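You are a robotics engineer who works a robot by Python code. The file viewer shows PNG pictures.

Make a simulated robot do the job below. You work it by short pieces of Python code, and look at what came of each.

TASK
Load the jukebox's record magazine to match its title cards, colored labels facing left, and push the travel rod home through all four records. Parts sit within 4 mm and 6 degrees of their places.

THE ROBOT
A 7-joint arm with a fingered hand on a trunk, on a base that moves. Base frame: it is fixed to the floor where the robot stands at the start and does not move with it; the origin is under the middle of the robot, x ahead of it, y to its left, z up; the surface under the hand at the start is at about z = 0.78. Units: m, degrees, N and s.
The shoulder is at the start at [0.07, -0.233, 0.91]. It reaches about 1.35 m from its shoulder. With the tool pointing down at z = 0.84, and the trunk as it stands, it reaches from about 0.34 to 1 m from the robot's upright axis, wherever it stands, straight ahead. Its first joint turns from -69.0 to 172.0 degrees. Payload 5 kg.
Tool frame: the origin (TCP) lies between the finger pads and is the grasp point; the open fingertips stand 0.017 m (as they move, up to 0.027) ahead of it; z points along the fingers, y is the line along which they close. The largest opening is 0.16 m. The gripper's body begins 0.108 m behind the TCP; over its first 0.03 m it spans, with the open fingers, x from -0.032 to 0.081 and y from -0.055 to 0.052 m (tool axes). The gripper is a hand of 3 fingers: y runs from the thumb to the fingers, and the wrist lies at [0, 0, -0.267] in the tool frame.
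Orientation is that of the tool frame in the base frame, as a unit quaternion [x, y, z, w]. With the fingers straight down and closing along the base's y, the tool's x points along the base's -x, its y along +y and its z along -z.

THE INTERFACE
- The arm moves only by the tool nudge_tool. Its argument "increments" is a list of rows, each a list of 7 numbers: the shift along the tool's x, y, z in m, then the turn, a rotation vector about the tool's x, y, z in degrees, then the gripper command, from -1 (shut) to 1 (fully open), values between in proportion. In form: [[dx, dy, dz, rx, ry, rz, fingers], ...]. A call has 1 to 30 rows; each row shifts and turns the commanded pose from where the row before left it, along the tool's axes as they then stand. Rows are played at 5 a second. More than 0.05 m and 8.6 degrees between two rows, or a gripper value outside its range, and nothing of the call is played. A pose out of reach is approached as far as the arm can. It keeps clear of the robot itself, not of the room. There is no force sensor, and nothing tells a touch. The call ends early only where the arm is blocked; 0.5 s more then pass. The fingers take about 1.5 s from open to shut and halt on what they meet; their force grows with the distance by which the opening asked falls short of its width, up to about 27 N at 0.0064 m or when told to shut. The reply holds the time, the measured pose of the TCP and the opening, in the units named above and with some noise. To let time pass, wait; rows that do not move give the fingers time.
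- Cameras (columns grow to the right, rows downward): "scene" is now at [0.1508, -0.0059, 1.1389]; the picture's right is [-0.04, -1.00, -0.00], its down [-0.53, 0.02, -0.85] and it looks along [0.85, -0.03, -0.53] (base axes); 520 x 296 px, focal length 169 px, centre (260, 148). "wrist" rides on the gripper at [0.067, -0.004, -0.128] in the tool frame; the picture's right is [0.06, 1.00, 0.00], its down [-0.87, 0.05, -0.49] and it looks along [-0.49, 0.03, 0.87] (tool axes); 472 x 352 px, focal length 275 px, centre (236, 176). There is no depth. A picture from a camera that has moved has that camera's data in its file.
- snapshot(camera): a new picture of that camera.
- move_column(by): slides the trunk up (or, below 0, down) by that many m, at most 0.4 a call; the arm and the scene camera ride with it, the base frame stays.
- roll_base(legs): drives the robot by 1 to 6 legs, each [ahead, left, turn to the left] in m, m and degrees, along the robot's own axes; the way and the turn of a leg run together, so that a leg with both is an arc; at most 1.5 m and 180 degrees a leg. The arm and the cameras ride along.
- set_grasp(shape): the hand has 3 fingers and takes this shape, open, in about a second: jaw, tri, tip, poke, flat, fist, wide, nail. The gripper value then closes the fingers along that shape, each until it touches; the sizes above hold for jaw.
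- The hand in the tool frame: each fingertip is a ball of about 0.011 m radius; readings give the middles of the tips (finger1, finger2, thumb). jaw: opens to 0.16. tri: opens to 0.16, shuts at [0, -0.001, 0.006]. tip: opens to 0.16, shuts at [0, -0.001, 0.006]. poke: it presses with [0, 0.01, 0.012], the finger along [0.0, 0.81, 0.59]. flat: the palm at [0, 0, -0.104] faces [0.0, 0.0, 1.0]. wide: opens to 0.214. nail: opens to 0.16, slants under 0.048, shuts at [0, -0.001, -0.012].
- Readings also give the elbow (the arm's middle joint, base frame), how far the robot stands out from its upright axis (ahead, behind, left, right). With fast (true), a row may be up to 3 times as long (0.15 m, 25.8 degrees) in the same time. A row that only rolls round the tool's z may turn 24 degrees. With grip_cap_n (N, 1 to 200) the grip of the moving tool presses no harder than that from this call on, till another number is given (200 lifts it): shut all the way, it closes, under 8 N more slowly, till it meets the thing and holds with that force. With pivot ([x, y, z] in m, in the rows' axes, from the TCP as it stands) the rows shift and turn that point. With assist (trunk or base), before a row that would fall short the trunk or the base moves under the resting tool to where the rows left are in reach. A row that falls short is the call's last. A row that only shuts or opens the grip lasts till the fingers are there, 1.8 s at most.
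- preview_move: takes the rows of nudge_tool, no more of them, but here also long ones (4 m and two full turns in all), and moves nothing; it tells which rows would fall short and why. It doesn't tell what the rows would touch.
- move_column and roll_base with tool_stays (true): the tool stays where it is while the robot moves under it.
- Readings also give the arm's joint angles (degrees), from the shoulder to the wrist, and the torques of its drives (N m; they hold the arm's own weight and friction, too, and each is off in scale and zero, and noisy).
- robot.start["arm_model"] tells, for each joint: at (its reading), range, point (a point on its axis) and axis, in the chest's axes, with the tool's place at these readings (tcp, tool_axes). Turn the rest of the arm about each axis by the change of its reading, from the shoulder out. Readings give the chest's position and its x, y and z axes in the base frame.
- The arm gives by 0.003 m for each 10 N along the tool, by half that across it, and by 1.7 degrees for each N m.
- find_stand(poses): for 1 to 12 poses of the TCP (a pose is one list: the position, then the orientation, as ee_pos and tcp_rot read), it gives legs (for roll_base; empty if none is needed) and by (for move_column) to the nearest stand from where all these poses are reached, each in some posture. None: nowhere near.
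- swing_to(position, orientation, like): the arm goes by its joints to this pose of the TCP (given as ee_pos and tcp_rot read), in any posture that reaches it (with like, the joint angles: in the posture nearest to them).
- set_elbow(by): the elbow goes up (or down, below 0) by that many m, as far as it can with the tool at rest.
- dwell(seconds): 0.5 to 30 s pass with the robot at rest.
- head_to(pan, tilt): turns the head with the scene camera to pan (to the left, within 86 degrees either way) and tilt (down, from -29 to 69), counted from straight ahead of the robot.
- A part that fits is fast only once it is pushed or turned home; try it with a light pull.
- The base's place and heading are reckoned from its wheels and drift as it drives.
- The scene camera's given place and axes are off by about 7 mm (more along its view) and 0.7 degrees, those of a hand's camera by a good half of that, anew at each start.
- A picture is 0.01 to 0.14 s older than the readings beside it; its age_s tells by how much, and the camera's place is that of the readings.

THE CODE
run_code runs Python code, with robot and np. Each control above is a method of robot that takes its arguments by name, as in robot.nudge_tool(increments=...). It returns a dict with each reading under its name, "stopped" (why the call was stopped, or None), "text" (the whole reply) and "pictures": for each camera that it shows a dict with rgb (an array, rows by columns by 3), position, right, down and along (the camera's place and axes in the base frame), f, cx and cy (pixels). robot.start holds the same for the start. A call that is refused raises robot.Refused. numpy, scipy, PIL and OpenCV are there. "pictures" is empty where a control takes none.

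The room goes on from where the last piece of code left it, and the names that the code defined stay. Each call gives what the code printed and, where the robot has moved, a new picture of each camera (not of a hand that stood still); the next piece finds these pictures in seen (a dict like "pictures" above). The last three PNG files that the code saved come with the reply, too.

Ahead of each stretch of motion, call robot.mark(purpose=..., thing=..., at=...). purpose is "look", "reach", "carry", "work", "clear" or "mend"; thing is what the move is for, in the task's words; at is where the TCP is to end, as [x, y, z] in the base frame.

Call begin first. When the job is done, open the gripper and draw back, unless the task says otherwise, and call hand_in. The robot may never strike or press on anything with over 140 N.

Request:
begin()

```text
The code runs in /workdir/runs/start0.
clock: 0.0
ee_pos: [0.6946, -0.009, 1.1176]
tcp_rot: [0.0, 1.0, 0.0, -0.001]
finger_gap: 0.16
shape: jaw
fingertips: [[0.0149, 0.0893, 0.0072], [-0.0154, 0.09, 0.0072], [0.0007, -0.0919, 0.0051]]
joint angles: [155.1, 6.5, -128.4, 81.3, -83.7, 66.5, 54.7]
joint torques: [36.87, 4.3, 9.52, -16.97, 0.36, -0.02, 0.13]
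elbow: [0.3267, -0.2679, 1.4097]
trunk travel left (down, up): [-0.3, 0.64]
robot x, y, heading: [0.0014, 0.0014, 0.2]
stands out: [0.757, 0.28, 0.28, 0.364]
chest position: [0.002, -0.0008, 0.909]
chest axes: [[1.0, 0.0, -0.0036], [0.0, 1.0, 0.0019], [0.0036, -0.0019, 1.0]]
head pan, tilt: [-2.3, 31.5]
at 0 s; pictures: scene, wrist
```

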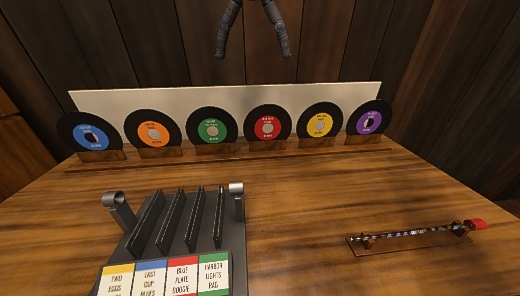

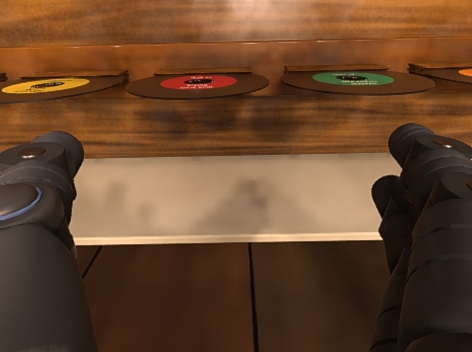

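```python
from PIL import Image
import cv2, json
print(robot.start.keys())
for k,v in robot.start.items():
    if k not in('pictures','text'): print(k, v)
P0=robot.start['pictures']
for c in P0:
    print(c,{k:v for k,v in P0[c].items() if k!='rgb'})
def big(p,name,box=None,s=3):
    im=Image.fromarray(p['rgb'] if isinstance(p,dict) else p)
    if box: im=im.crop(box)
    im=im.resize((int(im.width*s),int(im.height*s)),Image.LANCZOS); im.save(name)
big(P0['scene'],'a.png',s=3)
big(P0['scene'],'b.png',(80,170,270,296),7)
```

```text
dict_keys(['stopped', 'text', 'clock', 'ee_pos', 'tcp_rot', 'finger_gap', 'shape', 'fingertips', 'joint angles', 'joint torques', 'elbow', 'trunk travel left (down, up)', 'robot x, y, heading', 'stands out', 'chest position', 'chest axes', 'head pan, tilt', 'pictures', 'arm_model'])
stopped None
clock 0.0
ee_pos [0.6946, -0.009, 1.1176]
tcp_rot [0.0, 1.0, 0.0, -0.001]
finger_gap 0.16
shape jaw
fingertips [[0.0149, 0.0893, 0.0072], [-0.0154, 0.09, 0.0072], [0.0007, -0.0919, 0.0051]]
joint angles [155.1, 6.5, -128.4, 81.3, -83.7, 66.5, 54.7]
joint torques [36.87, 4.3, 9.52, -16.97, 0.36, -0.02, 0.13]
elbow [0.3267, -0.2679, 1.4097]
trunk travel left (down, up) [-0.3, 0.64]
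robot x, y, heading [0.0014, 0.0014, 0.2]
stands out [0.757, 0.28, 0.28, 0.364]
chest position [0.002, -0.0008, 0.909]
chest axes [[1.0, 0.0, -0.0036], [0.0, 1.0, 0.0019], [0.0036, -0.0019, 1.0]]
head pan, tilt [-2.3, 31.5]
arm_model {'at': [155.07, 6.48, -128.39, 81.27, -83.71, 66.49, 54.67], 'range': [[-66.0, 170.0], [-23.0, 147.0], [-147.0, 147.0], [2.0, 144.0], [-84.0, 84.0], [-115.0, 115.0], [-172.0, 172.0]], 'point': [[0.0667, -0.1436, 0.001], [0.0667, -0.2315, 0.0012], [0.1367, -0.2502, 0.1533], [0.3227, -0.2645, 0.5014], [0.6135, 0.0461, 0.5184], [0.6843, -0.004, 0.4814], [0.6846, -0.0042, 0.4264]], 'axis': [[0.0, -1.0, 0.0019], [0.9084, -0.0008, -0.4182], [0.4155, -0.1111, 0.9028], [-0.6827, 0.6178, 0.3903], [0.3195, -0.228, 0.9198], [0.5784, 0.8158, 0.0013], [0.0064, -0.0029, -1.0]], 'slides': [False, False, False, False, False, False, False], 'tcp': [0.686, -0.0048, 0.2147], 'tool_axes': [[-1.0, 0.0002, -0.0064], [0.0002, 1.0, -0.0029], [0.0064, -0.0029, -1.0]]}
scene {'position': array([ 0.1508, -0.0059,  1.1389]), 'right': array([-0.0395, -0.9992, -0.0017]), 'down': array([-0.5255,  0.0223, -0.8505]), 'along': array([ 0.8499, -0.0327, -0.526 ]), 'f': 169.3, 'cx': 260.0, 'cy': 148.0, 'age_s': 0.078}
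wrist {'position': array([ 0.6271, -0.0128,  1.2474]), 'right': array([-6.130e-02,  9.982e-01,  8.000e-04]), 'down': array([0.8696, 0.053 , 0.491 ]), 'along': array([ 0.49  ,  0.0308, -0.8712]), 'f': 274.9, 'cx': 236.0, 'cy': 176.0, 'age_s': 0.076}
at 0 s; pictures: a.png, b.png
```

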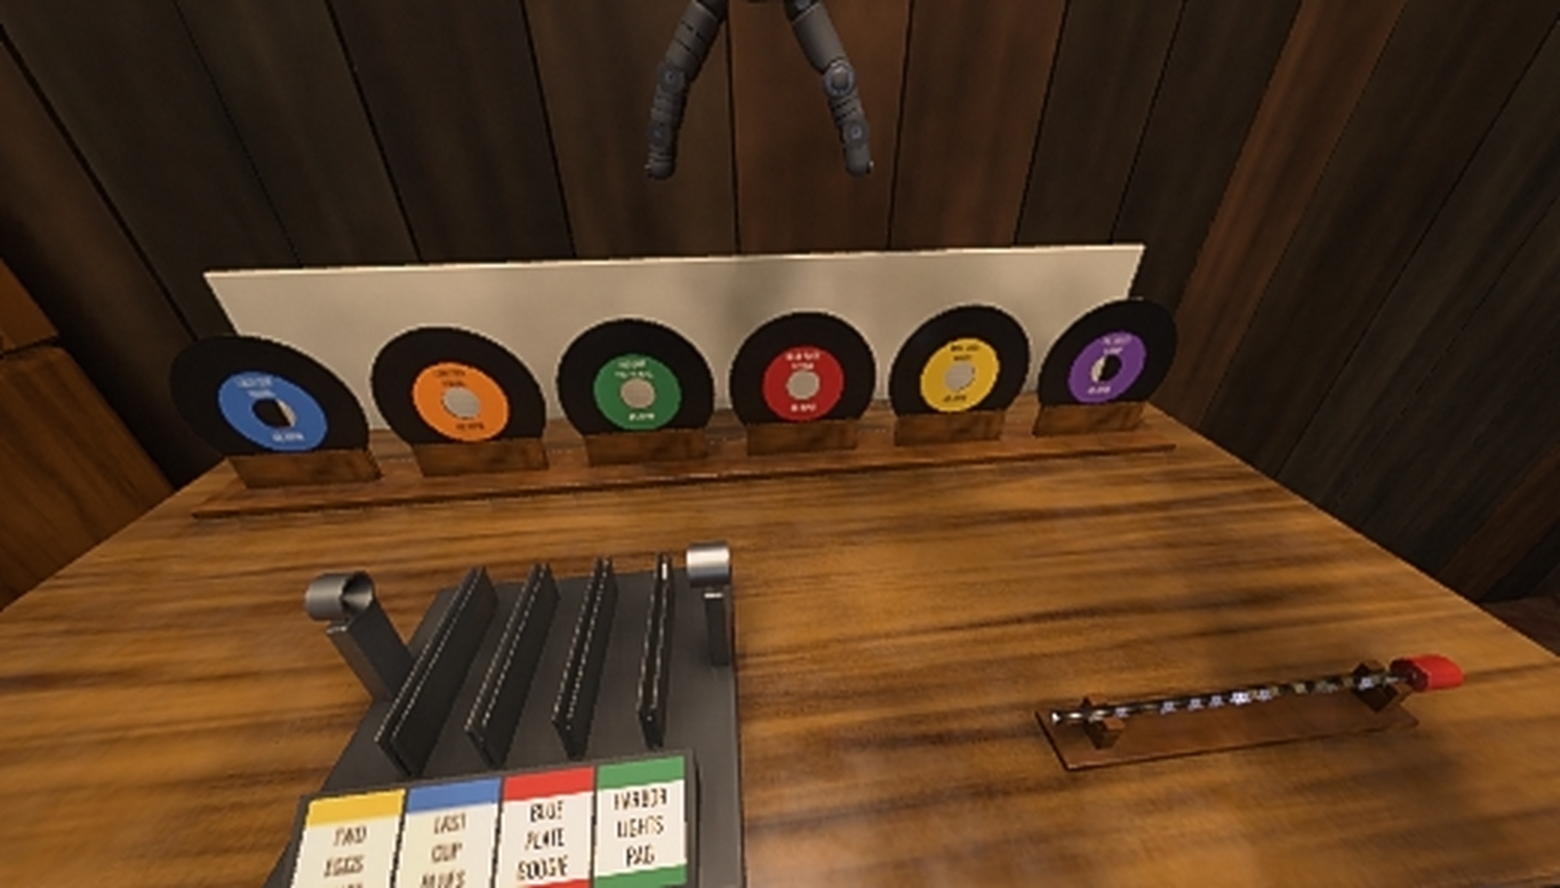

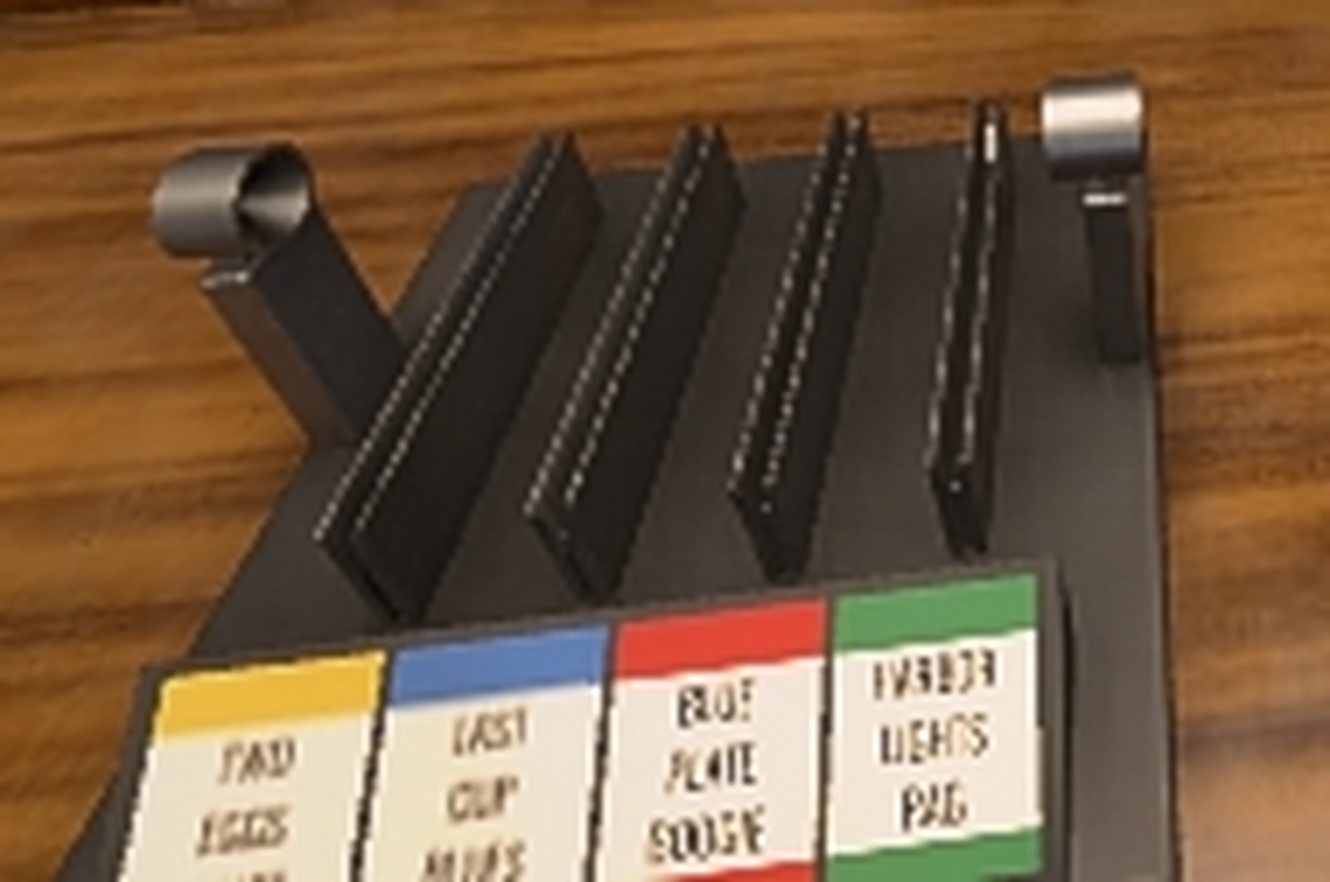

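```python
import time
def avg(cam,n=6):
    ps=[robot.snapshot(camera=cam)['pictures'][cam] for i in range(n)]
    p=dict(ps[-1]); p['rgb']=np.mean([q['rgb'].astype(float) for q in ps],0).round().astype(np.uint8)
    for k in ('position','right','down','along'): p[k]=np.mean([q[k] for q in ps],0)
    return p
S0=avg('scene'); W0=avg('wrist')
big(S0,'a.png',(50,90,230,180),8)
big(S0,'b.png',(230,90,410,180),8)
big(W0,'c.png',s=3)
print({k:v for k,v in S0.items() if k!='rgb'})
```

```text
{'position': array([ 0.1508, -0.0059,  1.1389]), 'right': array([-0.0395, -0.9992, -0.0017]), 'down': array([-0.5255,  0.0223, -0.8505]), 'along': array([ 0.8499, -0.0327, -0.526 ]), 'f': 169.3, 'cx': 260.0, 'cy': 148.0, 'age_s': 0.078}
at 0 s; pictures: a.png, b.png, c.png
```

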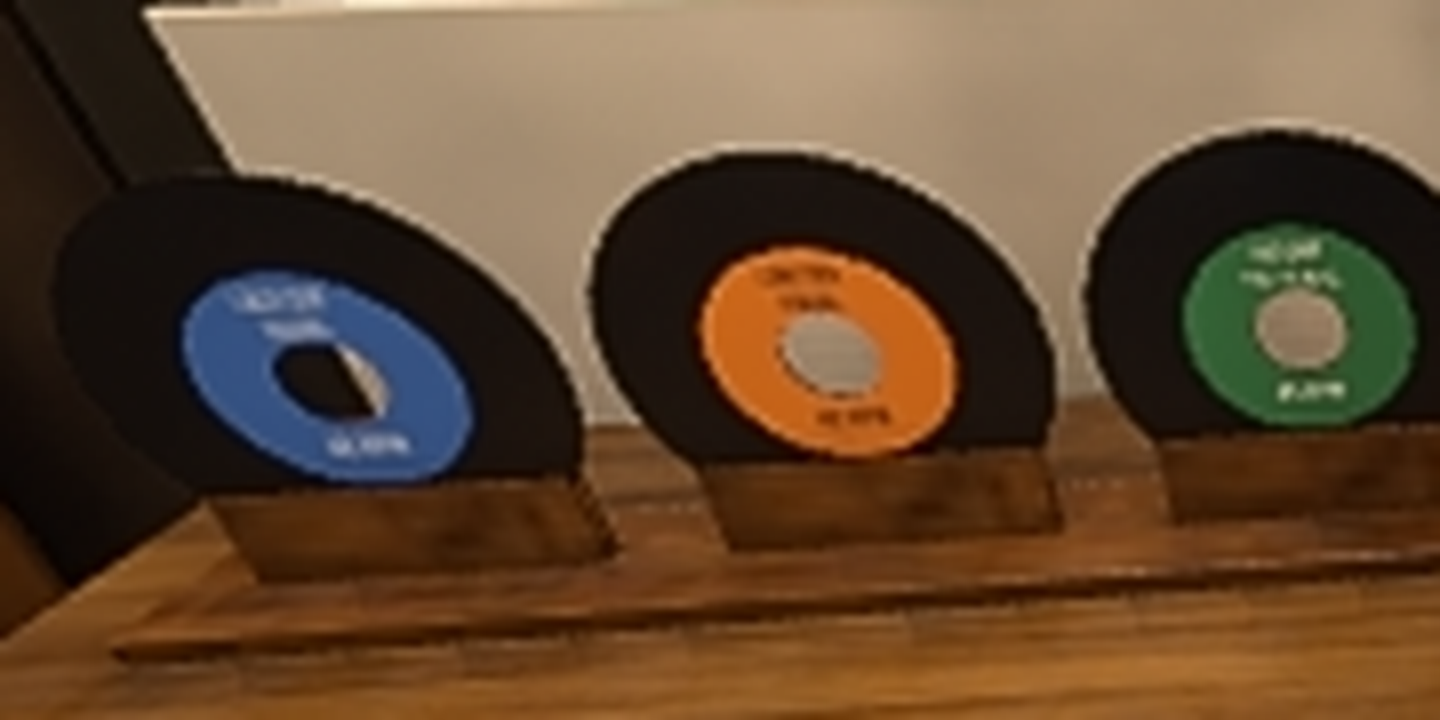

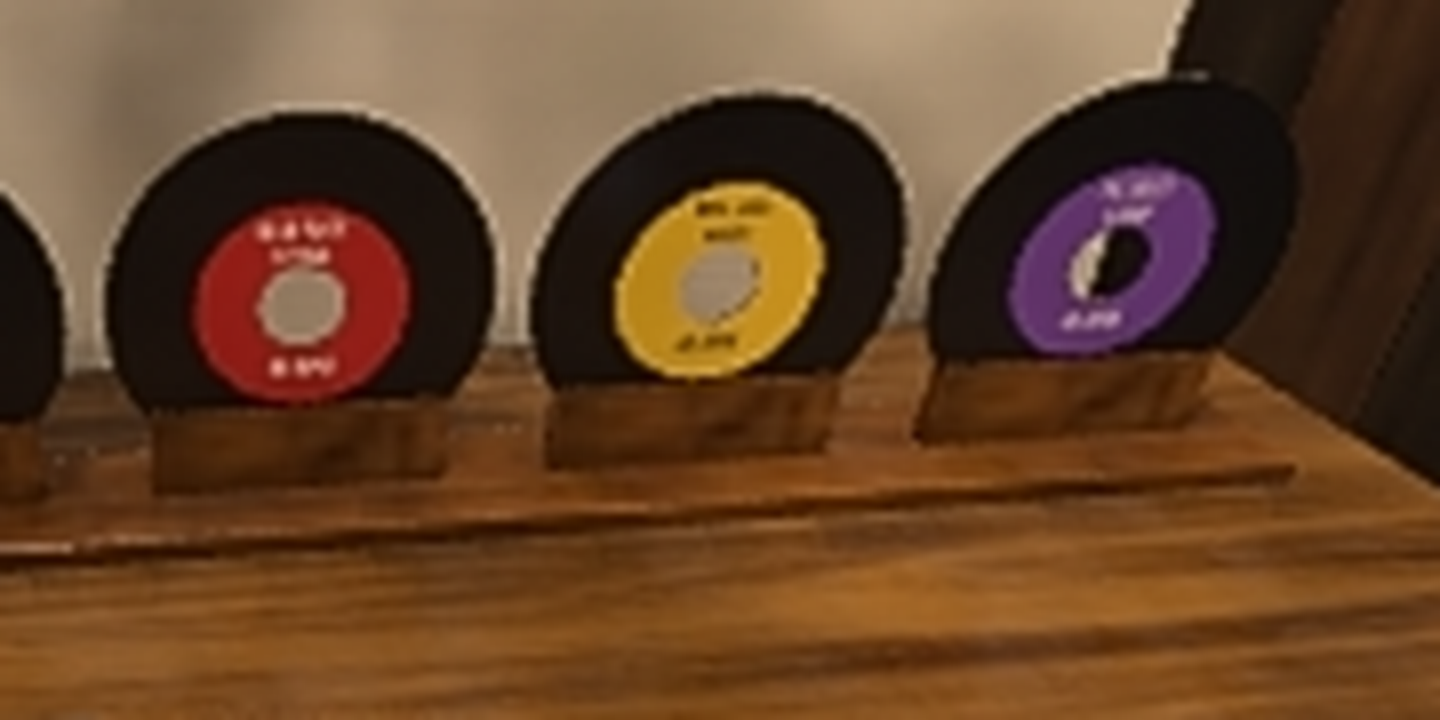

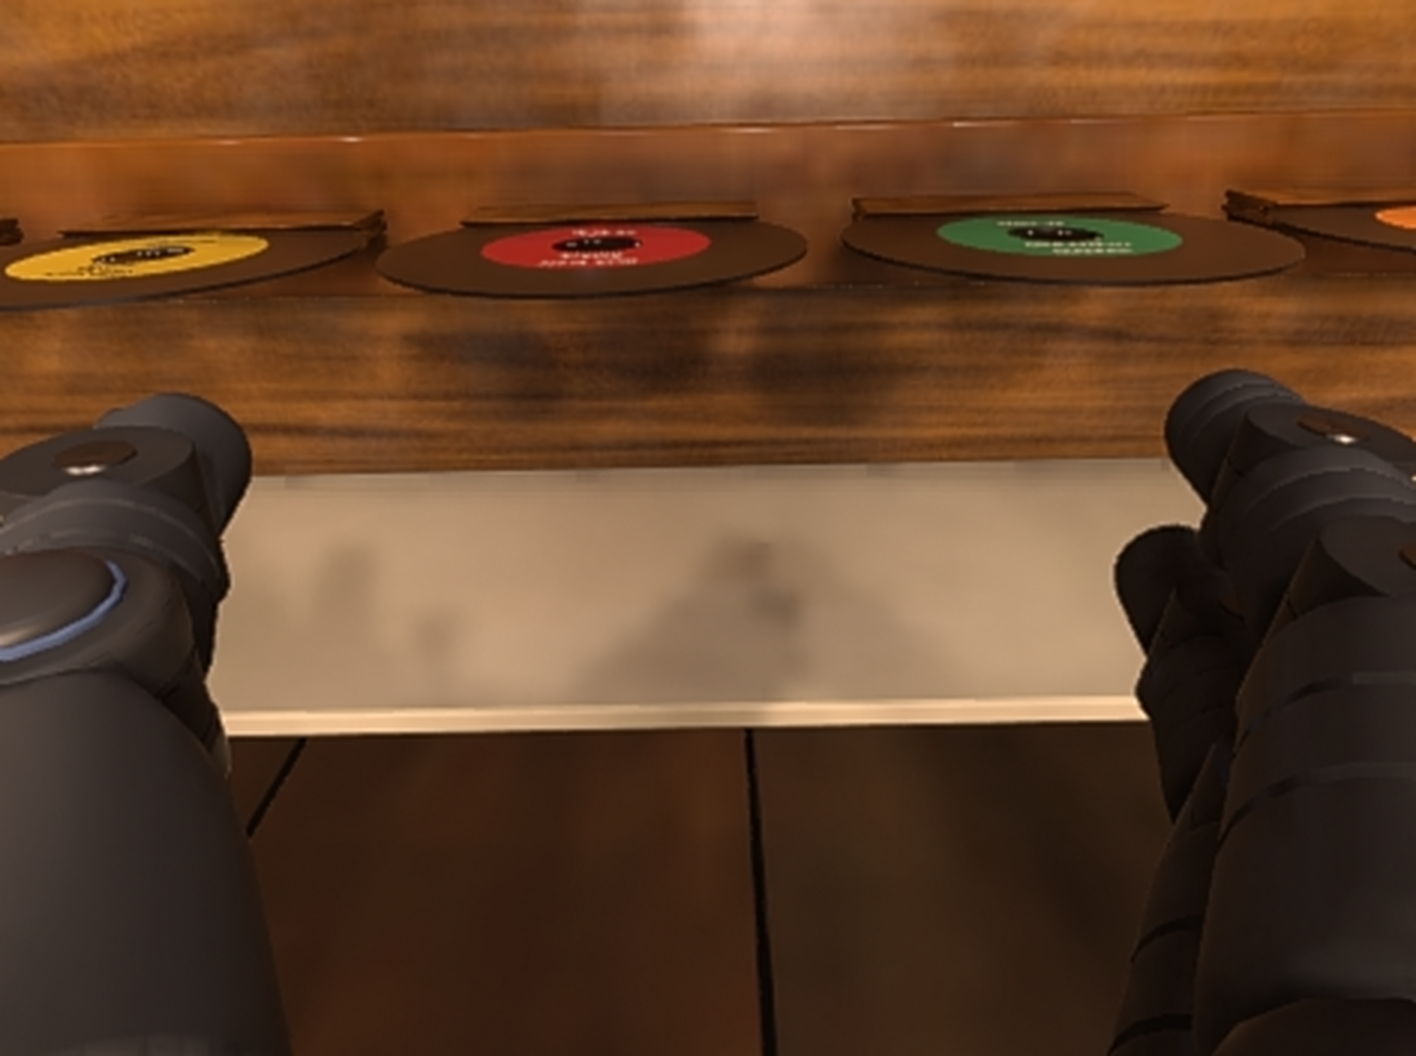

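```python
from scipy.spatial.transform import Rotation as Rot
from scipy.optimize import least_squares
np.set_printoptions(precision=4,suppress=True,linewidth=150)
def ray(p,u,v):
    d=p['along']+p['right']*(u-p['cx'])/p['f']+p['down']*(v-p['cy'])/p['f']
    return np.array(p['position']),d/np.linalg.norm(d)
def onz(p,u,v,z):
    o,d=ray(p,u,v); return o+d*(z-o[2])/d[2]
def proj(p,X):
    X=np.atleast_2d(X)-p['position']
    z=X@p['along']
    return np.stack([p['cx']+p['f']*(X@p['right'])/z,p['cy']+p['f']*(X@p['down'])/z],-1)
def tri(obs):
    A=np.zeros((3,3));b=np.zeros(3)
    for p,u,v in obs:
        o,d=ray(p,u,v);M=np.eye(3)-np.outer(d,d);A+=M;b+=M@o
    X=np.linalg.solve(A,b)
    return X,[ (proj(p,X)[0]-[u,v]).round(1) for p,u,v in obs]
# hole centres
print('red',tri([(S0,230+302/8,90+305/8),(W0,597/3,244/3)]))
print('green',tri([(S0,50+1302/8,90+328/8),(W0,1053/3,234/3)]))
print('yellow',tri([(S0,230+721/8,90+283/8),(W0,143/3,256/3)]))
print('stand red L',tri([(S0,230+153/8,90+412/8),(W0,757/3,218/3)]))
print('stand red R',tri([(S0,230+452/8,90+400/8),(W0,462/3,223/3)]))
for n,(u,v) in dict(board_l=(195,517),board_r=(1175,447),rodbase1=(1068,770),rodbase2=(1037,713),rodbase3=(1418,722),magFR=(733,568),magFL=(440,589),magNR=(745,885)).items():
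    print(n,onz(S0,u/3,v/3,0.785))
big(S0,'a.png',(335,205,500,265),9)
```

```text
red (array([ 0.6967, -0.055 ,  0.8832]), [array([ 0.1, -0. ]), array([0.4, 0. ])])
green (array([0.6808, 0.136 , 0.8838]), [array([-0.1, -0. ]), array([-0.4, -0. ])])
yellow (array([ 0.7136, -0.2489,  0.8826]), [array([ 0.1, -0.1]), array([0.4, 0. ])])
stand red L (array([0.6895, 0.0138, 0.8345]), [array([-0.2, -0. ]), array([-0.6, -0.1])])
stand red R (array([ 0.7009, -0.1262,  0.831 ]), [array([-0.,  0.]), array([-0.1, -0. ])])
board_l [0.5998 0.6082 0.785 ]
board_r [ 0.6933 -0.5442  0.785 ]
rodbase1 [ 0.3125 -0.1989  0.785 ]
rodbase2 [ 0.3505 -0.1966  0.785 ]
rodbase3 [ 0.3334 -0.4602  0.785 ]
magFR [0.5007 0.0256 0.785 ]
magFL [0.4856 0.2903 0.785 ]
magNR [0.2617 0.0096 0.785 ]
at 0 s; pictures: a.png
```

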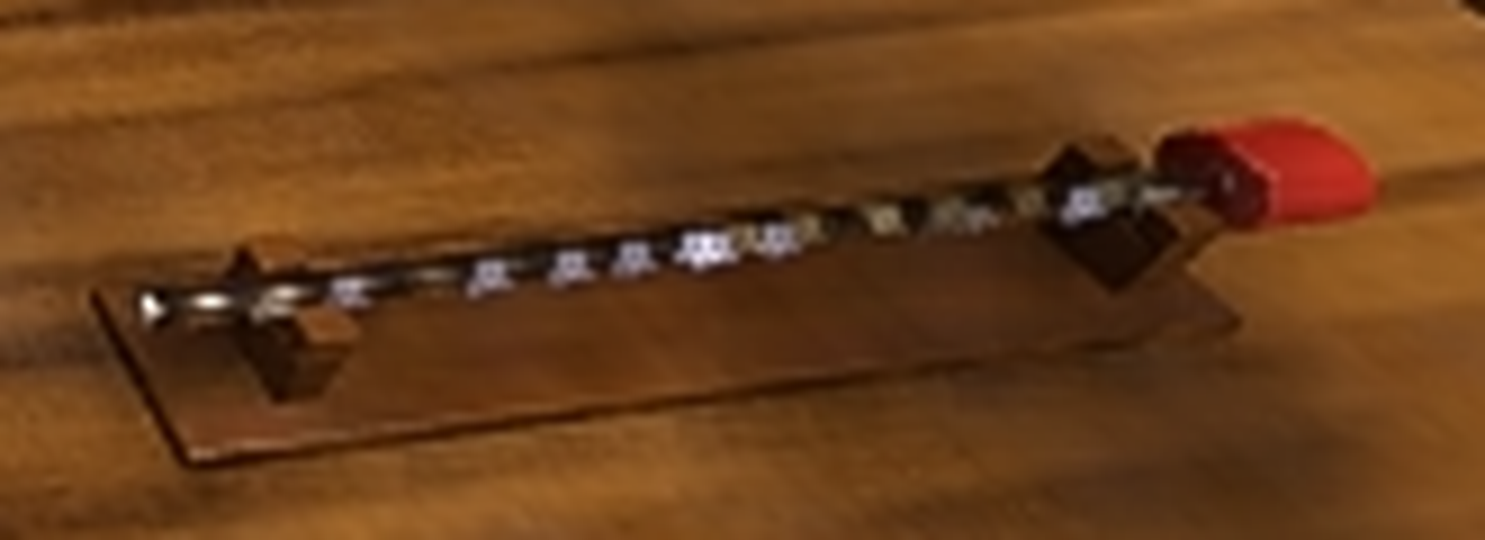

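```python
robot.mark(purpose="look",thing="record magazine and title cards",at=[0.6946,-0.009,1.1176])
r=robot.head_to(pan=8,tilt=50)
print(r['text'])
S1=avg('scene',8)
print({k:v for k,v in S1.items() if k!='rgb'})
big(S1,'a.png',s=3)
```

```text
clock: 1.2
ee_pos: [0.6949, -0.0091, 1.1175]
tcp_rot: [0.0, 1.0, 0.001, -0.001]
finger_gap: 0.16
shape: jaw
fingertips: [[0.0149, 0.0893, 0.0072], [-0.0154, 0.09, 0.0072], [0.0007, -0.0919, 0.0051]]
joint angles: [155.0, 6.5, -128.4, 81.2, -83.7, 66.5, 54.6]
joint torques: [36.7, 3.96, 9.51, -17.28, 0.25, 0.02, 0.07]
elbow: [0.3267, -0.2679, 1.4097]
trunk travel left (down, up): [-0.3, 0.64]
robot x, y, heading: [0.0014, 0.0014, 0.2]
stands out: [0.757, 0.28, 0.28, 0.364]
chest position: [0.002, -0.0008, 0.909]
chest axes: [[1.0, 0.0, -0.0036], [0.0, 1.0, 0.0019], [0.0036, -0.0019, 1.0]]
head pan, tilt: [8.1, 49.9]
{'position': array([0.1355, 0.0095, 1.11  ]), 'right': array([ 0.1404, -0.9901, -0.0024]), 'down': array([-0.7597, -0.1062, -0.6416]), 'along': array([ 0.635 ,  0.0919, -0.7671]), 'f': 169.3, 'cx': 260.0, 'cy': 148.0, 'age_s': 0.092}
at 1 s; pictures: scene, wrist, a.png
```

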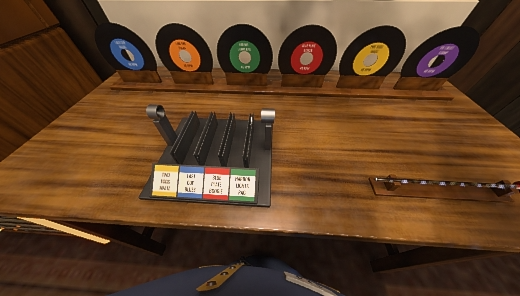

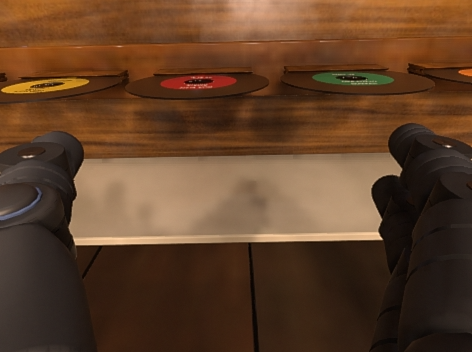

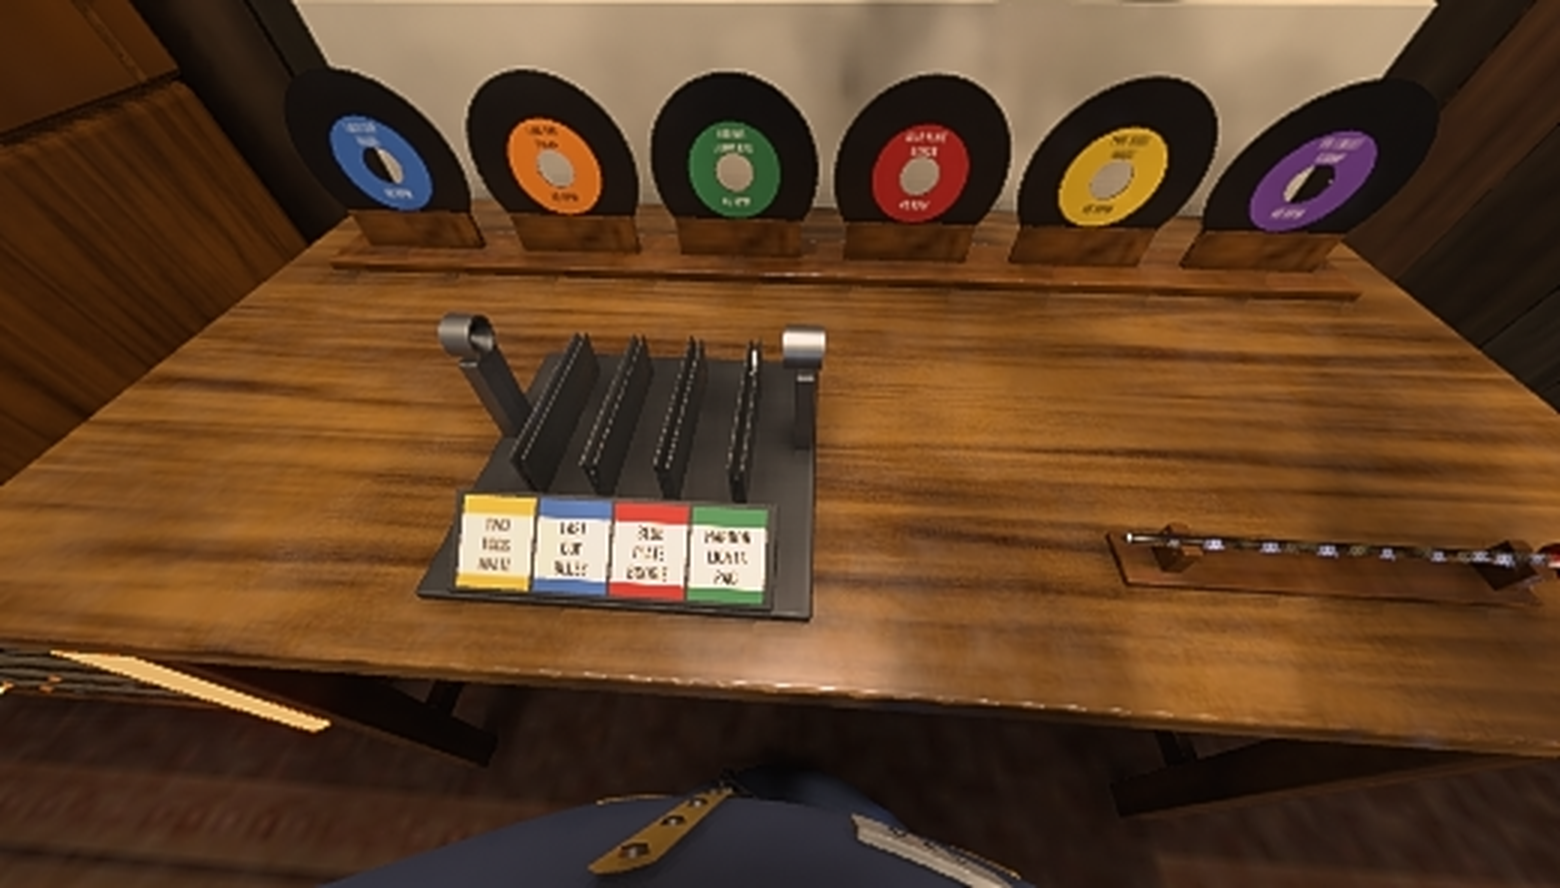

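```python
big(S1,'a.png',(135,98,285,212),10)
big(S0,'b.png',(95,172,255,268),10)
for n,(u,v) in dict(magFR=(816,365),magFL=(546,353),magNR=(811,616),magNL=(418,593)).items():
    print(n,onz(S1,u/3,v/3,0.79))
print('ringR',tri([(S0,709/3,564/3),(S1,804/3,346/3)]))
print('ringL',tri([(S0,341/3,596/3),(S1,467/3,335/3)]))
```

```text
magFR [0.5014 0.0278 0.79  ]
magFL [0.4827 0.2882 0.79  ]
magNR [0.2611 0.008  0.79  ]
magNL [0.2402 0.2667 0.79  ]
ringR (array([0.3848, 0.0301, 0.9064]), [array([-0.1, -0. ]), array([0.1, 0. ])])
ringL (array([0.3757, 0.2538, 0.8979]), [array([-0.3, -0. ]), array([0.2, 0.1])])
at 1 s; pictures: a.png, b.png
```

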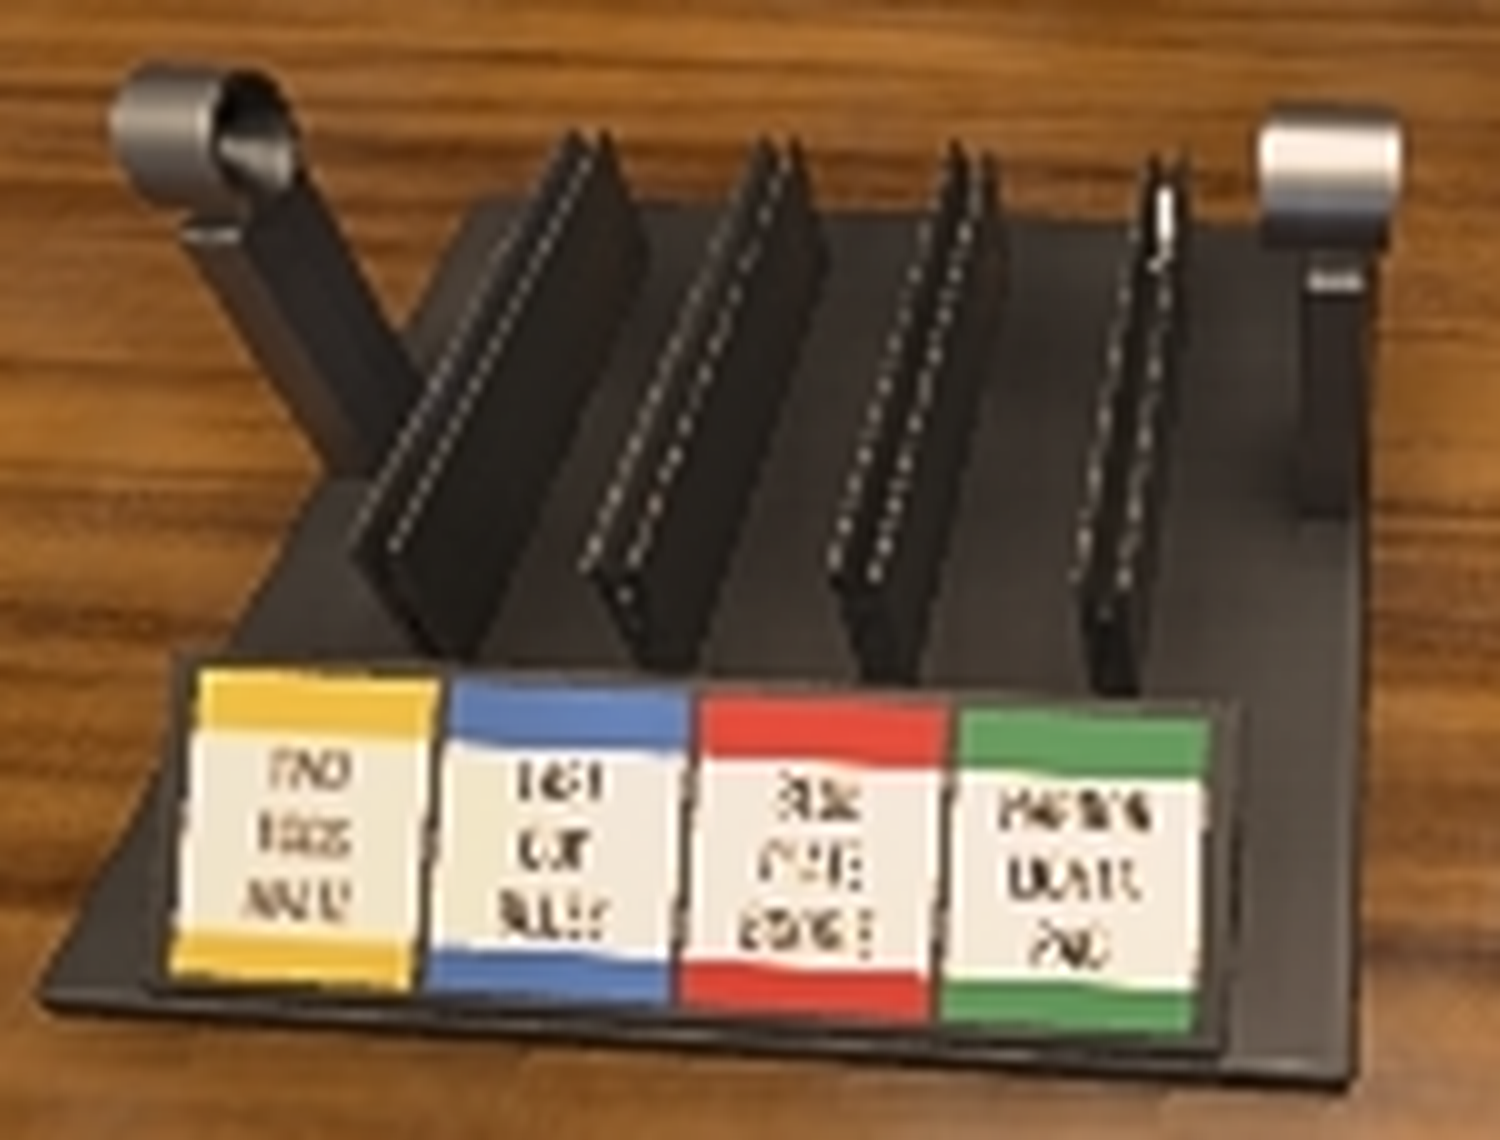

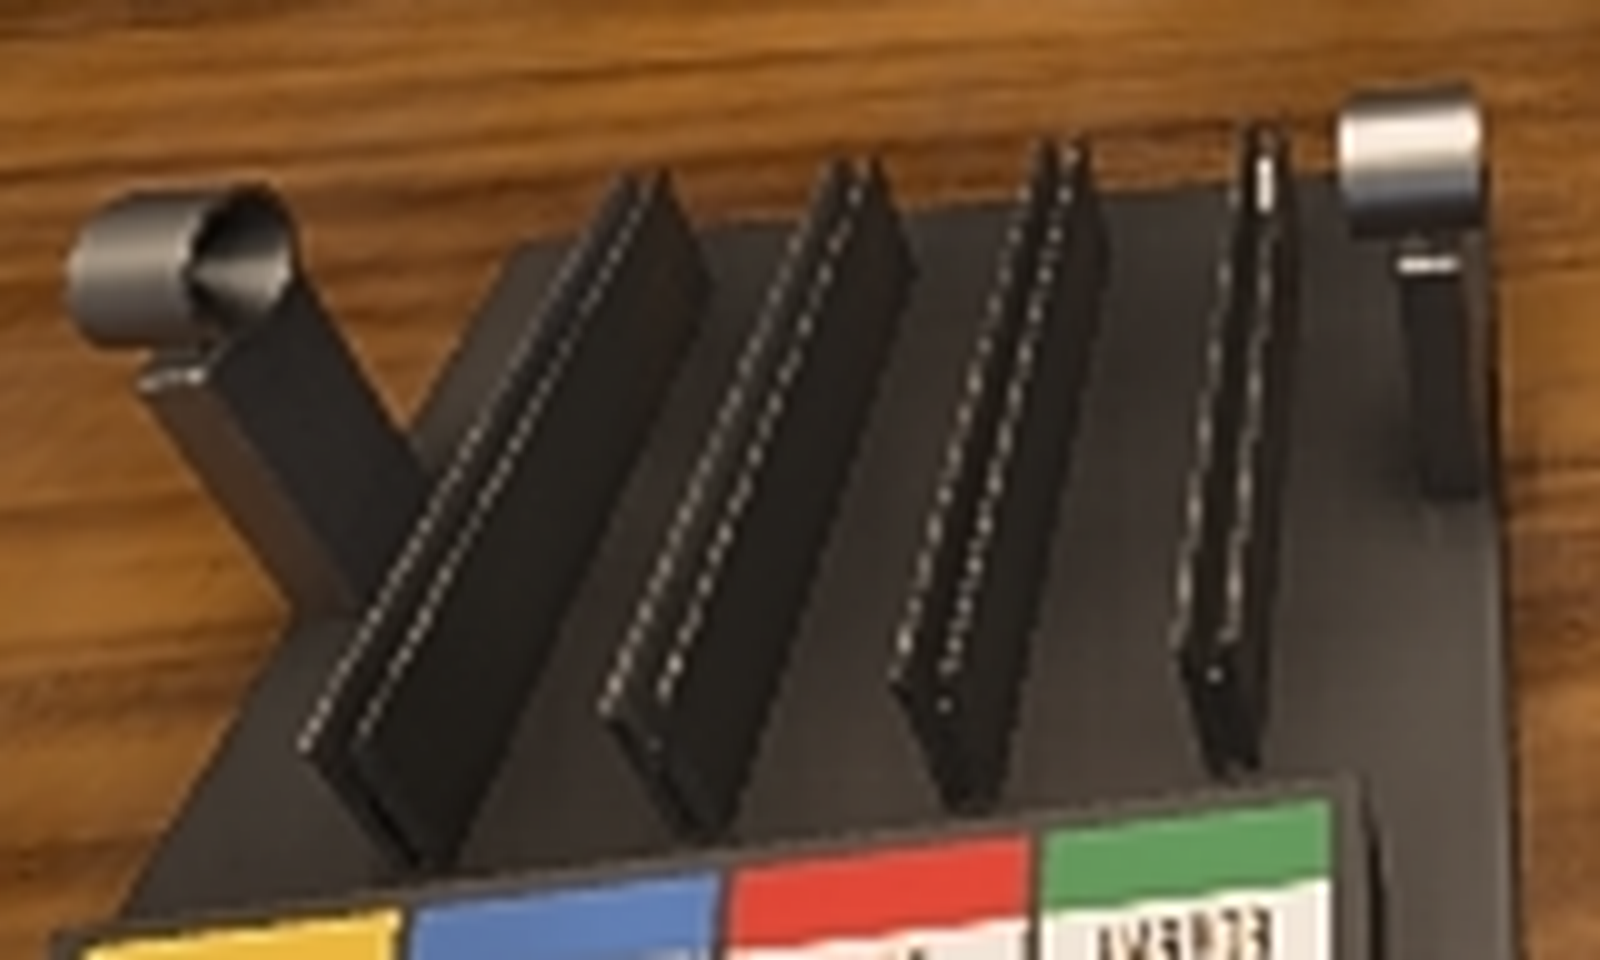

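```python
def s1(x,y): return (135+x/10,98+y/10)
def s0(x,y): return (95+x/10,172+y/10)
obs=[]
T1=[[(573,130),(605,131),(352,550),(392,553)],[(765,140),(795,141),(583,572),(628,575)],[(955,147),(988,150),(830,580),(872,585)],[(1153,155),(1184,157),(1078,590),(1122,592)]]
T0=[[(625,172),(662,168),(300,752),(352,750)],[(838,158),(873,155),(600,715),(655,712)],[(1045,140),(1082,138),(892,685),(945,680)],[(1248,122),(1283,120),(1175,650),(1228,645)]]
def magpt(q,a,b,z):
    c,s=np.cos(q[2]),np.sin(q[2]); return np.array([q[0]+a*c-b*s,q[1]+a*s+b*c,z])
ZB=0.788
def res(q):
    x,y,th,pitch,L,w,zt,zr,bR,bL,PL,PW,Pa,wb=q
    out=[]
    for p,T,f in((S1,T1,s1),(S0,T0,s0)):
        for i in range(4):
            b=(1.5-i)*pitch
            for (da,db),uv in zip([(L,w),(L,-w),(-L,w),(-L,-w)],T[i]):
                out+=list(proj(p,magpt(q,da,b+db,zt))[0]-f(*uv))
    out+=list(proj(S1,magpt(q,L,1.5*pitch-wb,ZB))[0]-s1(652,245))
    out+=list(proj(S1,magpt(q,L,0.5*pitch-wb,ZB))[0]-s1(830,255))
    out+=list(proj(S0,magpt(q,L,1.5*pitch-wb,ZB))[0]-s0(712,285))
    out+=list(proj(S0,magpt(q,L,0.5*pitch-wb,ZB))[0]-s0(917,268))
    out+=list(proj(S1,magpt(q,0,bR,zr))[0]-s1(1330,178))
    out+=list(proj(S0,magpt(q,0,bR,zr))[0]-s0(1410,162))
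    out+=list(proj(S1,magpt(q,0,bL,zr))[0]-s1(207,135))
    out+=list(proj(S0,magpt(q,0,bL,zr))[0]-s0(185,266))
    out+=list(proj(S1,magpt(q,PL,PW,ZB))[0]-s1(470,197))
    out+=list(proj(S1,magpt(q,PL,-PW,ZB))[0]-s1(1380,235))
    out+=list(proj(S1,magpt(q,Pa,PW,ZB))[0]-s1(40,995))
    out+=list(proj(S1,magpt(q,Pa,-PW,ZB))[0]-s1(1355,1078))
    out+=list(proj(S0,magpt(q,PL,PW,ZB))[0]-s0(520,242))
    return np.array(out)
sol=least_squares(res,[0.39,0.15,0.08,0.045,0.08,0.004,0.83,0.88,-0.12,0.12,0.1,0.13,-0.14,0.004])
print(sol.x,np.degrees(sol.x[2]));print(sol.fun.round(1))
qm=sol.x
# records
cs=[(380,163),(555,169),(734,172),(919,177),(1111,181),(1309,184)]
for u,v in cs: print(onz(S1,u/3,v/3,0.883))
```

```text
[ 0.4     0.1513  0.0728  0.0509  0.0708  0.0045  0.8324  0.8836 -0.1183  0.1196  0.0946  0.1316 -0.149   0.0048] 4.173124439324951
[-0.5  0.2 -0.3  0.3 -0.5  0.9 -0.4  0.8 -0.5  0.  -0.1  0.1  0.3 -0.   0.1 -0.1 -0.2  0.1 -0.1 -0.  -0.1  0.5 -0.   0.2 -0.4  0.2 -0.1  0.1 -0.3
  0.8 -0.4  0.8 -0.1 -0.5 -0.  -0.3  0.5 -0.5  0.6 -0.8 -0.1 -0.7  0.1 -0.7  0.6 -0.   0.3 -0.3  0.  -0.6 -0.1 -0.7  0.6 -0.2  0.4 -0.2  0.1 -0.4
  0.1 -0.5  0.7  0.2  0.3  0.2 -0.2  1.6 -0.2  1.4  0.4  0.2 -0.1  0.2 -0.6  0.8  0.5 -0.5 -0.1  0.4 -0.  -0.8  0.2  0.  -0.6  0.1 -1.  -0.5 -0.8
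 -0.1 -0.6 -0.4]
[0.6583 0.5243 0.883 ]
[0.6691 0.3283 0.883 ]
[0.6874 0.1374 0.883 ]
[ 0.7012 -0.0555  0.883 ]
[ 0.718  -0.2497  0.883 ]
[ 0.7376 -0.4459  0.883 ]
at 1 s; pictures: none, as the robot has not moved
```

```python
TH=np.radians(4.5)
A=np.array([np.cos(TH),np.sin(TH),0]);B=np.array([-np.sin(TH),np.cos(TH),0]);Z=np.array([0,0,1.])
def onplane(p,u,v,X0,n):
    o,d=ray(p,u,v); return o+d*((X0-o)@n)/(d@n)
X0=np.array([0.6967,-0.055,0.8832])
print('top',onplane(S0,230+305/8,90+112/8,X0,A),'l',onplane(S0,230+106/8,90+305/8,X0,A),'r',onplane(S0,230+497/8,90+285/8,X0,A))
print('hole',onplane(S0,230+259/8,90+306/8,X0,A),onplane(S0,230+346/8,90+304/8,X0,A))
print('rod tip',onz(S0,335+140/9,205+305/9,0.805),'knob',onz(S0,335+1210/9,205+180/9,0.805),onz(S0,335+1330/9,205+168/9,0.805))
def Rdown(yaw): return Rot.from_euler('z',yaw,degrees=True)*Rot.from_quat([0,1,0,0])
def pose(p,R): return list(map(float,p))+list(map(float,R.as_quat()))
Rg=Rdown(94.5);Rp=Rdown(4.5)
poses=[pose([0.714,-0.249,0.945],Rg),pose([0.655,0.524,0.945],Rg),pose([0.655,0.524,1.1],Rg),pose([0.395,0.228,0.945],Rp),pose([0.395,0.228,1.14],Rp),pose([0.405,0.075,0.945],Rp),pose([0.405,0.075,1.1],Rp)]
print(robot.find_stand(poses=poses)['text'])
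poses2=[pose([0.355,-0.48,0.805],Rg),pose([0.43,-0.27,0.883],Rg),pose([0.41,0.0,0.883],Rg)]
print(robot.find_stand(poses=poses2)['text'])
def rows_from(p0,R0,seq):
    rows=[];p=np.array(p0,float);R=R0
    for q,Rq,g in seq:
        q=np.array(q,float)
        rows.append([*map(float,R.inv().apply(q-p)),*map(float,(R.inv()*Rq).as_rotvec(degrees=True)),float(g)])
        p=q;R=Rq
    return rows
st=r
def cur(): return np.array(st['ee_pos']),Rot.from_quat(st['tcp_rot'])
seq=[([0.714,-0.249,1.03],Rg,0),([0.714,-0.249,0.945],Rg,0),([0.714,-0.249,1.02],Rg,0),([0.395,0.228,1.08],Rp,0),([0.395,0.228,0.945],Rp,0),([0.395,0.228,1.03],Rp,0),([0.655,0.524,1.03],Rg,0),([0.655,0.524,0.945],Rg,0),([0.655,0.524,1.03],Rg,0),([0.398,0.178,1.14],Rp,0),([0.398,0.178,0.945],Rp,0),([0.398,0.178,1.03],Rp,0),([0.697,-0.055,1.03],Rg,0),([0.697,-0.055,0.945],Rg,0),([0.697,-0.055,1.03],Rg,0),([0.402,0.127,1.1],Rp,0),([0.402,0.127,0.945],Rp,0)]
pv=robot.preview_move(increments=rows_from(*cur(),seq));print(pv['text'])
```

```text
top [ 0.6966 -0.0538  0.9698] l [0.6899 0.0315 0.8881] r [ 0.7036 -0.1424  0.888 ]
hole [ 0.6952 -0.0354  0.8838] [ 0.6982 -0.0743  0.8825]
rod tip [ 0.3364 -0.1944  0.805 ] knob [ 0.3559 -0.4653  0.805 ] [ 0.3578 -0.4976  0.805 ]
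legs: [[0.0, 0.3, 0.0]]
by: 0.0
legs: []
by: 0.0
would fall short: row 7, 8, 9, 10 (row 7: the arm would meet the robot's body; short by 0.215 m and 49.0 degrees; another posture of the arm reaches the last pose; with assist the robot looks for a place from which the rows are in reach)
fingertips at the last pose, as now bent (base frame): [[0.378, 0.216, 0.939], [0.408, 0.219, 0.939], [0.408, 0.036, 0.942]]
at 1 s; pictures: scene, wrist
```

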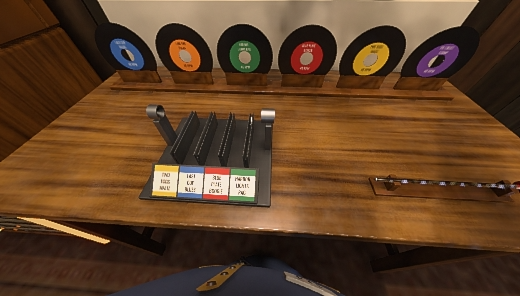

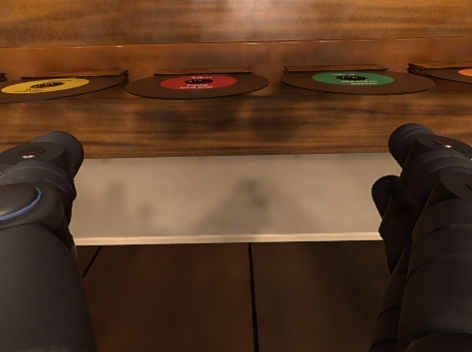

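```python
print(robot.find_stand(poses=poses+poses2)['text'])
print(robot.find_stand(poses=[poses[1]])['text'])
print(robot.find_stand(poses=[poses[2]])['text'])
Rg2=Rdown(94.5-180)
print(robot.find_stand(poses=[pose([0.655,0.524,0.945],Rg2),pose([0.655,0.524,1.05],Rg2)])['text'])
AM=robot.start['arm_model']
q0=np.array(AM['at']);pts=np.array(AM['point']);axs=np.array(AM['axis']);rng=np.array(AM['range'])
axs=axs/np.linalg.norm(axs,axis=1)[:,None]
tcp0=np.array(AM['tcp']);Rt0=Rot.from_matrix(np.array(AM['tool_axes']).T)
def fk(q,full=False):
    R=Rot.identity();t=np.zeros(3);J=[]
    for i in range(7):
        J.append(R.apply(pts[i])+t)
        Ri=Rot.from_rotvec(axs[i]*np.radians(q[i]-q0[i]))
        t=R.apply(pts[i]-Ri.apply(pts[i]))+t;R=R*Ri
    if full: return R.apply(tcp0)+t,R*Rt0,np.array(J)
    return R.apply(tcp0)+t,R*Rt0
p,R,J=fk(q0,True);print(p,J,np.linalg.norm(np.diff(J,axis=0),axis=1))
print(fk(np.zeros(7),True))
```

```text
legs: [[0.0, 0.3, 0.0]]
by: 0.0
legs: [[0.0, 0.15, 0.0]]
by: 0.1
legs: [[0.075, 0.075, 0.0]]
by: 0.3
legs: [[0.0, 0.3, 0.0]]
by: 0.0
[ 0.686  -0.0048  0.2147] [[ 0.0667 -0.1436  0.001 ]
 [ 0.0667 -0.2315  0.0012]
 [ 0.1367 -0.2502  0.1533]
 [ 0.3227 -0.2645  0.5014]
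 [ 0.6135  0.0461  0.5184]
 [ 0.6843 -0.004   0.4814]
 [ 0.6846 -0.0042  0.4264]] [0.0879 0.1685 0.3949 0.4258 0.0943 0.055 ]
(array([ 0.0717, -0.234 , -1.3456]), Rotation.from_matrix(array([[ 0.0001,  1.    ,  0.0038],
                            [ 1.    , -0.0001, -0.0019],
                            [-0.0019,  0.0038, -1.    ]])), array([[ 0.0667, -0.1436,  0.001 ],
       [ 0.0667, -0.2315,  0.0011],
       [ 0.0673, -0.2318, -0.1673],
       [ 0.1065, -0.2325, -0.5603],
       [ 0.0703, -0.2333, -0.9846],
       [ 0.0707, -0.2335, -1.0789],
       [ 0.0709, -0.2335, -1.1339]]))
at 1 s; pictures: scene, wrist
```

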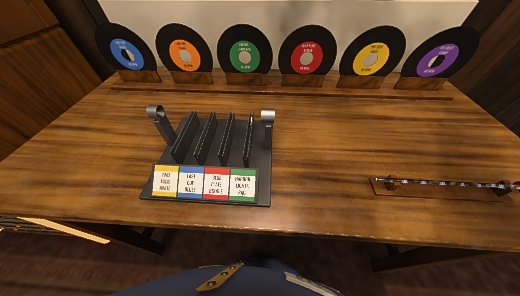

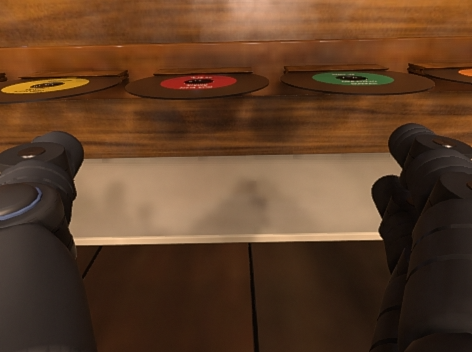

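```python
for n,(u,v,z) in dict(edgeL=(0,640,0.78),edgeM=(780,685,0.78),edgeR=(1560,745,0.78),footL=(492,765,0),footL2=(496,735,0.03),footL3=(430,700,0),footR=(1118,812,0),footR2=(1112,782,0.03),strip1=(328,727,0.0),strip2=(55,655,0.),body=(730,785,0.3)).items():
    print(n,onz(S1,u/3,v/3,z))
im=S1['rgb'].astype(float)/255
big((np.clip(im*2.5,0,1)**0.7*255).astype(np.uint8),'a.png',(0,190,520,296),3)
```

```text
edgeL [0.1767 0.5224 0.78  ]
edgeM [0.22   0.0223 0.78  ]
edgeR [ 0.2503 -0.4181  0.78  ]
footL [0.2068 0.5651 0.    ]
footL2 [0.251  0.5667 0.03  ]
footL3 [0.2939 0.7442 0.    ]
footR [ 0.2957 -0.5699  0.    ]
footR2 [ 0.3353 -0.5559  0.03  ]
strip1 [0.2213 0.9132 0.    ]
strip2 [0.2637 1.5837 0.    ]
body [0.2107 0.0894 0.3   ]
at 1 s; pictures: a.png
```

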